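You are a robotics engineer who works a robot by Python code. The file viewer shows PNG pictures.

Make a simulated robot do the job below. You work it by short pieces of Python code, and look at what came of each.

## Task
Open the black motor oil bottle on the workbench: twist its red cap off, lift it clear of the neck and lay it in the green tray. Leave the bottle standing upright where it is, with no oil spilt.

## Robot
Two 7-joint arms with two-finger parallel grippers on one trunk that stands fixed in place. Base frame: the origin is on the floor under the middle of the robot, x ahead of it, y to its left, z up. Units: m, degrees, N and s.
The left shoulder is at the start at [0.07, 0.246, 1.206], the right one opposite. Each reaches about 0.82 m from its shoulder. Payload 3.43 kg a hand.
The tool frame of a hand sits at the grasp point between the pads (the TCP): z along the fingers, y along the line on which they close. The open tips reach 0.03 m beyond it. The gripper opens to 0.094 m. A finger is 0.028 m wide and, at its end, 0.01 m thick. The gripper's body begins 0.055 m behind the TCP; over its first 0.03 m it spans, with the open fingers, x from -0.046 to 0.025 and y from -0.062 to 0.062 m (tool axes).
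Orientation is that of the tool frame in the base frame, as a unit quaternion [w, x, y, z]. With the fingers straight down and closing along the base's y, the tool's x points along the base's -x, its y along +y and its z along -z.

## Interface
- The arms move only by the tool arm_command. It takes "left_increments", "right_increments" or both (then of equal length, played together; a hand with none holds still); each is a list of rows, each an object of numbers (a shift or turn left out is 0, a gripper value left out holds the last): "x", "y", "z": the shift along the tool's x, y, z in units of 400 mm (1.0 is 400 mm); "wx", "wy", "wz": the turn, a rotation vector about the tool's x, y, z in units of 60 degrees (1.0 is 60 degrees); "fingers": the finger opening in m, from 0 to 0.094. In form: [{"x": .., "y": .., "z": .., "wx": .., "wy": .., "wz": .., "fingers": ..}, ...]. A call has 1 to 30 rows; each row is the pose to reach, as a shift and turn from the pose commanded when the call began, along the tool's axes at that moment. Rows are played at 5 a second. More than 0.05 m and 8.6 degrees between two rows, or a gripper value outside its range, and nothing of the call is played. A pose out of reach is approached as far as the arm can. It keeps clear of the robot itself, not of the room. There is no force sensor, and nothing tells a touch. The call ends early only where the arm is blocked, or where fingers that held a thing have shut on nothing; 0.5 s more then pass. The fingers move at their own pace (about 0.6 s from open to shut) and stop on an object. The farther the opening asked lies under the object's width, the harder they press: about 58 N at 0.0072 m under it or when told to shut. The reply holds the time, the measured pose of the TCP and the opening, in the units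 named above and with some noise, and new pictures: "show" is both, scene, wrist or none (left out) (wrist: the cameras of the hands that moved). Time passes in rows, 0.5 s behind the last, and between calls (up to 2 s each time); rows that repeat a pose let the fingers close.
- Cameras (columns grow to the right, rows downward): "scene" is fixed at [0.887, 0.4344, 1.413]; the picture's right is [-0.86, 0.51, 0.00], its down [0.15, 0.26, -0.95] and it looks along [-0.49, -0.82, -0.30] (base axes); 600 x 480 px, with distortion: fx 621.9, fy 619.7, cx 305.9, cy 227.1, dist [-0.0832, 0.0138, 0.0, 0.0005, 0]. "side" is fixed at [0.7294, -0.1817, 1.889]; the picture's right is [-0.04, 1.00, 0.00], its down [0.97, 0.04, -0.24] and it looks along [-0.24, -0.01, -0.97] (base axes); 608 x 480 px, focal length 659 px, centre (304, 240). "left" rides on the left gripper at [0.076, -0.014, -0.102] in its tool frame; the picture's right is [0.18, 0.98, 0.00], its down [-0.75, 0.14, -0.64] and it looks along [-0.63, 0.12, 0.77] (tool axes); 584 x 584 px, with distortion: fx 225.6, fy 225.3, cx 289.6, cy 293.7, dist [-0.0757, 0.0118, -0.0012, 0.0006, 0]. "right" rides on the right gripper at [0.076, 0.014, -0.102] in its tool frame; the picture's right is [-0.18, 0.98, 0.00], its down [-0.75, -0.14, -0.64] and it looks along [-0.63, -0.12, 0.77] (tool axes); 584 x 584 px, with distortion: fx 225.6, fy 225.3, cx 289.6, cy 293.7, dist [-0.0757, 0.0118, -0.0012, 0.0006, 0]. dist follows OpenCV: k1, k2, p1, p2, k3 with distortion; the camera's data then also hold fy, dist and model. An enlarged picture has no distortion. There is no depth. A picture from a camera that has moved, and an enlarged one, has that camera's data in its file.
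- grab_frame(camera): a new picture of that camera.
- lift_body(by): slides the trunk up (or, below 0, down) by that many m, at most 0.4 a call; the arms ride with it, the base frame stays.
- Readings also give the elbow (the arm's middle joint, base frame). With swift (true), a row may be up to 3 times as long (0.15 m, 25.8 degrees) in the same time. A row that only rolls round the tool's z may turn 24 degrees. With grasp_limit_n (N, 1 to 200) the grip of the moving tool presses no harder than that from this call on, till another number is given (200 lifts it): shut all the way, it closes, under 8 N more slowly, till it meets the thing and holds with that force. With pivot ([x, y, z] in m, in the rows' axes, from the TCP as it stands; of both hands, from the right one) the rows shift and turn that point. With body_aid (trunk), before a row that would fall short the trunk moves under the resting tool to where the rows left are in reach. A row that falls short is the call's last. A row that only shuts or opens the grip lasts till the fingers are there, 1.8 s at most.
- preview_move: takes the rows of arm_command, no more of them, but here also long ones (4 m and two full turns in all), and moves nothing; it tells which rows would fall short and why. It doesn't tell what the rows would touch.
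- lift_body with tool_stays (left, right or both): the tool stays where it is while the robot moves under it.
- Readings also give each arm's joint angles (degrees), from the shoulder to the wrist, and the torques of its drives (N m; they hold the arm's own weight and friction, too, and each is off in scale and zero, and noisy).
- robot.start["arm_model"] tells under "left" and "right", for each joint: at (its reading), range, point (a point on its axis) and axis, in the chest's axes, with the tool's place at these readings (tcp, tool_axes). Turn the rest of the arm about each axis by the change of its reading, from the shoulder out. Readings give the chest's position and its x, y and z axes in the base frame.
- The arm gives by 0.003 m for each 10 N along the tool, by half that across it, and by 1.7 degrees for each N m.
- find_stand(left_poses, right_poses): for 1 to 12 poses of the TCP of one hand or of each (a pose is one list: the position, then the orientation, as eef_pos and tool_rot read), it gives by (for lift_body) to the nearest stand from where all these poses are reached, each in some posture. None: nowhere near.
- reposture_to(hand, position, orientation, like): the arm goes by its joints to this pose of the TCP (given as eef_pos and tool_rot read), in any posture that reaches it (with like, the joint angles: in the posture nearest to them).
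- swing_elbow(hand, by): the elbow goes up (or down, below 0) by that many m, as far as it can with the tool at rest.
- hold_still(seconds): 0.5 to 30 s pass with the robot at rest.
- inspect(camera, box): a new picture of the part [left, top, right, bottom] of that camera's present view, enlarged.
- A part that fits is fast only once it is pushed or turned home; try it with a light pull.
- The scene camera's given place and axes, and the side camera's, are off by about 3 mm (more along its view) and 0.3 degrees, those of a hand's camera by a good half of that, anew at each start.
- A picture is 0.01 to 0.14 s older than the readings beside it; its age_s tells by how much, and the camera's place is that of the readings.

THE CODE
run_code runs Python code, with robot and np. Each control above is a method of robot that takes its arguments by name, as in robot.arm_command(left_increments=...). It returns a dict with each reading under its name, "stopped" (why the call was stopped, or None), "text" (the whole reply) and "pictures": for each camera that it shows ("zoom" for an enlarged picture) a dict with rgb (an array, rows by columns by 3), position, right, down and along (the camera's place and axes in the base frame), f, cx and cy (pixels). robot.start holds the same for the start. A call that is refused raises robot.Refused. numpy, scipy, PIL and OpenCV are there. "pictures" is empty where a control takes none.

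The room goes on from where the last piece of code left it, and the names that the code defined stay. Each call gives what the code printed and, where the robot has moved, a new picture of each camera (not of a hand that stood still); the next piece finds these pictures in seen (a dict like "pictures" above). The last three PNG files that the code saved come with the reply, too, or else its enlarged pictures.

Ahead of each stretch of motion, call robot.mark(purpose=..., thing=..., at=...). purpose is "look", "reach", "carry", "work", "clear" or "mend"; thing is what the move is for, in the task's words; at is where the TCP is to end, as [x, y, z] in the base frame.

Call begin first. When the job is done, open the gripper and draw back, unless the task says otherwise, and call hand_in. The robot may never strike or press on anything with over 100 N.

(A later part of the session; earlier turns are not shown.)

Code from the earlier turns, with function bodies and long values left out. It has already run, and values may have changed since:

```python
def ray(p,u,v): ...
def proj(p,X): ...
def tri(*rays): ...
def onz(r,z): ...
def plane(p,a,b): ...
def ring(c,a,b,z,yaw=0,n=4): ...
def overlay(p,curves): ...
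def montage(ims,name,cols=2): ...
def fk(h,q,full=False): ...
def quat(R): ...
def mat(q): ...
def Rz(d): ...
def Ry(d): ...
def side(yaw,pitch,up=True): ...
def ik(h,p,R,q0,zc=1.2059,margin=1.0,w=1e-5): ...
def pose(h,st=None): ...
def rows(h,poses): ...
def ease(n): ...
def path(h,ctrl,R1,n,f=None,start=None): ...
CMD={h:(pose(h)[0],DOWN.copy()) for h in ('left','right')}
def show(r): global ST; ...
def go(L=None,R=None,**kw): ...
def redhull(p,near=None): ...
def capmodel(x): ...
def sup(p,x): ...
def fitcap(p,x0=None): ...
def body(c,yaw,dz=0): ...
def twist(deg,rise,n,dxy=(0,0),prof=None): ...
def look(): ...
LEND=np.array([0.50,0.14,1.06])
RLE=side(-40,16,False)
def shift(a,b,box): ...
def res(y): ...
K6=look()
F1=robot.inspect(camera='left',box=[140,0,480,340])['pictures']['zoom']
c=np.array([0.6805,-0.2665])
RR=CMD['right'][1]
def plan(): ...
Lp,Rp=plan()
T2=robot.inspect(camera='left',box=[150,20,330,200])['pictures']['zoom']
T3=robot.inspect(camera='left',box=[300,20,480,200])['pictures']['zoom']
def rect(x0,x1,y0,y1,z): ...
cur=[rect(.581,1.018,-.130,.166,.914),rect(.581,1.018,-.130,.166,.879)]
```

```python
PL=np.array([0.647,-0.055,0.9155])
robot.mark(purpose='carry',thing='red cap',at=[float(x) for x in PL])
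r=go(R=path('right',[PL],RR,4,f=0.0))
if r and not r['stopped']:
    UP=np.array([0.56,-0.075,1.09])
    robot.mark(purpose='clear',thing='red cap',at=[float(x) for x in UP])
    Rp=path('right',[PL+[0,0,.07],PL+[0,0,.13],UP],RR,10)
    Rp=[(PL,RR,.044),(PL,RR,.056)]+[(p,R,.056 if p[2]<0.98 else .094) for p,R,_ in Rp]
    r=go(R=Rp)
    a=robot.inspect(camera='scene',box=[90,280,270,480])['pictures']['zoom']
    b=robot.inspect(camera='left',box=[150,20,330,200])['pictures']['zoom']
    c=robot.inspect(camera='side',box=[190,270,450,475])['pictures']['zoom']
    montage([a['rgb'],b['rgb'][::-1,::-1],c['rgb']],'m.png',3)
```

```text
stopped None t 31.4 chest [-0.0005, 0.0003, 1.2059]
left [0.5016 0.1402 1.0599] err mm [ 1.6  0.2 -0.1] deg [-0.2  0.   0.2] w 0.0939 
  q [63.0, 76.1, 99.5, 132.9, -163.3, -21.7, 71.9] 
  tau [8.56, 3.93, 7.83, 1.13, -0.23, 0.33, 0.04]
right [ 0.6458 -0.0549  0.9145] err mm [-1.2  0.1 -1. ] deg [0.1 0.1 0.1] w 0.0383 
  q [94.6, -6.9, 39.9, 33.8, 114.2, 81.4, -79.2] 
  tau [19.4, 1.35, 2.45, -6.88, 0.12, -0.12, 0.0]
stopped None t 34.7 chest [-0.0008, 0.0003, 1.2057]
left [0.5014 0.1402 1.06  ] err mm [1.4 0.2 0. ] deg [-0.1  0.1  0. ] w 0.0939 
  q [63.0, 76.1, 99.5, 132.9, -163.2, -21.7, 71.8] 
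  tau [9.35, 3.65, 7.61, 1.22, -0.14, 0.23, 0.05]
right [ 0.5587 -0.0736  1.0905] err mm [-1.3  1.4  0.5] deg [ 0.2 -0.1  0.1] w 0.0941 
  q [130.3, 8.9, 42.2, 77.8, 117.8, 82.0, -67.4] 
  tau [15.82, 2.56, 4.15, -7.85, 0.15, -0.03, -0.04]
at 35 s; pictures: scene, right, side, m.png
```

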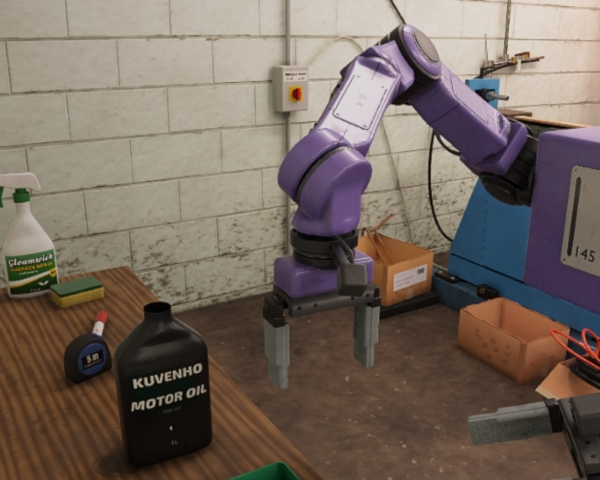

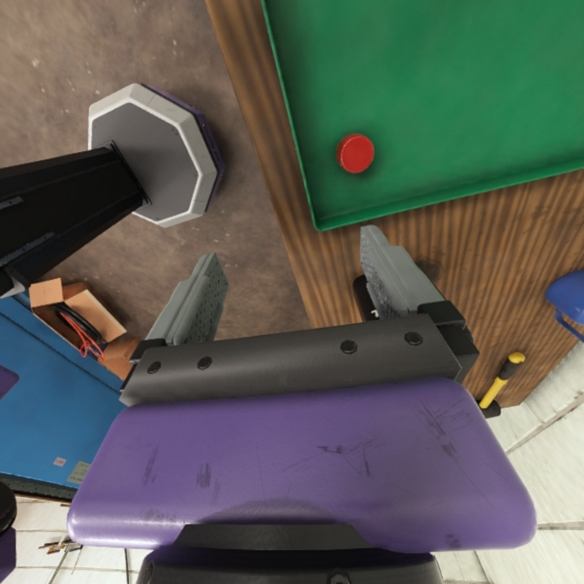

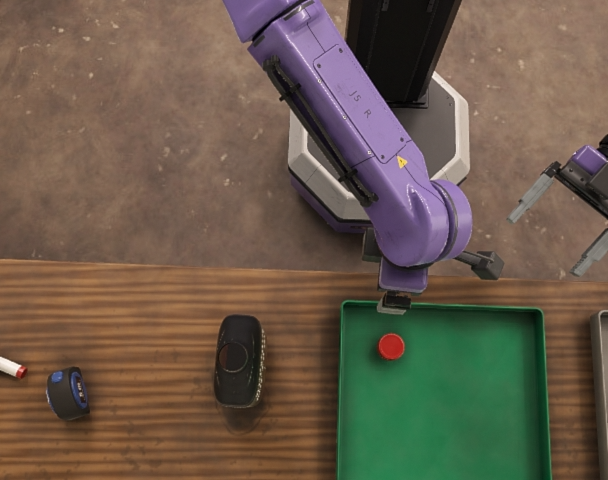

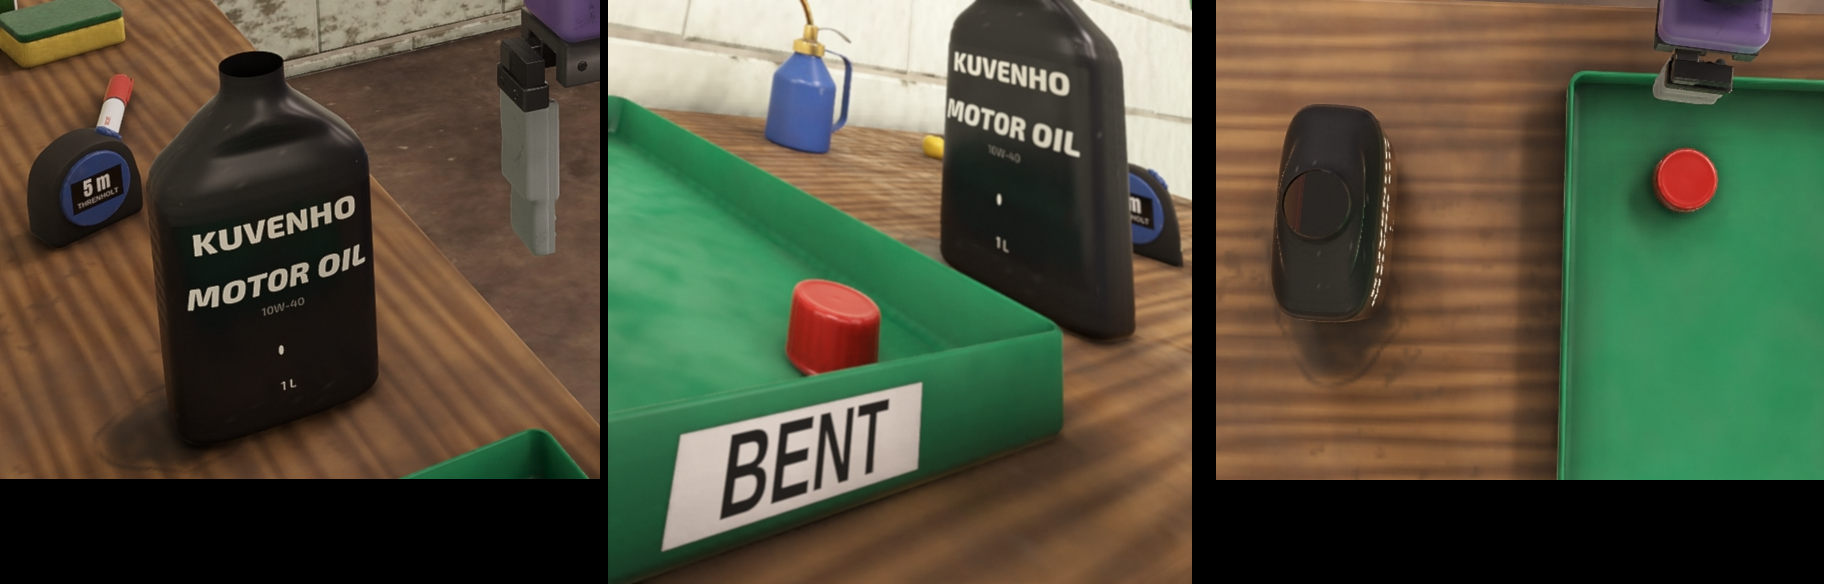

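Request:
hand_in()

```text
Handed in.
```

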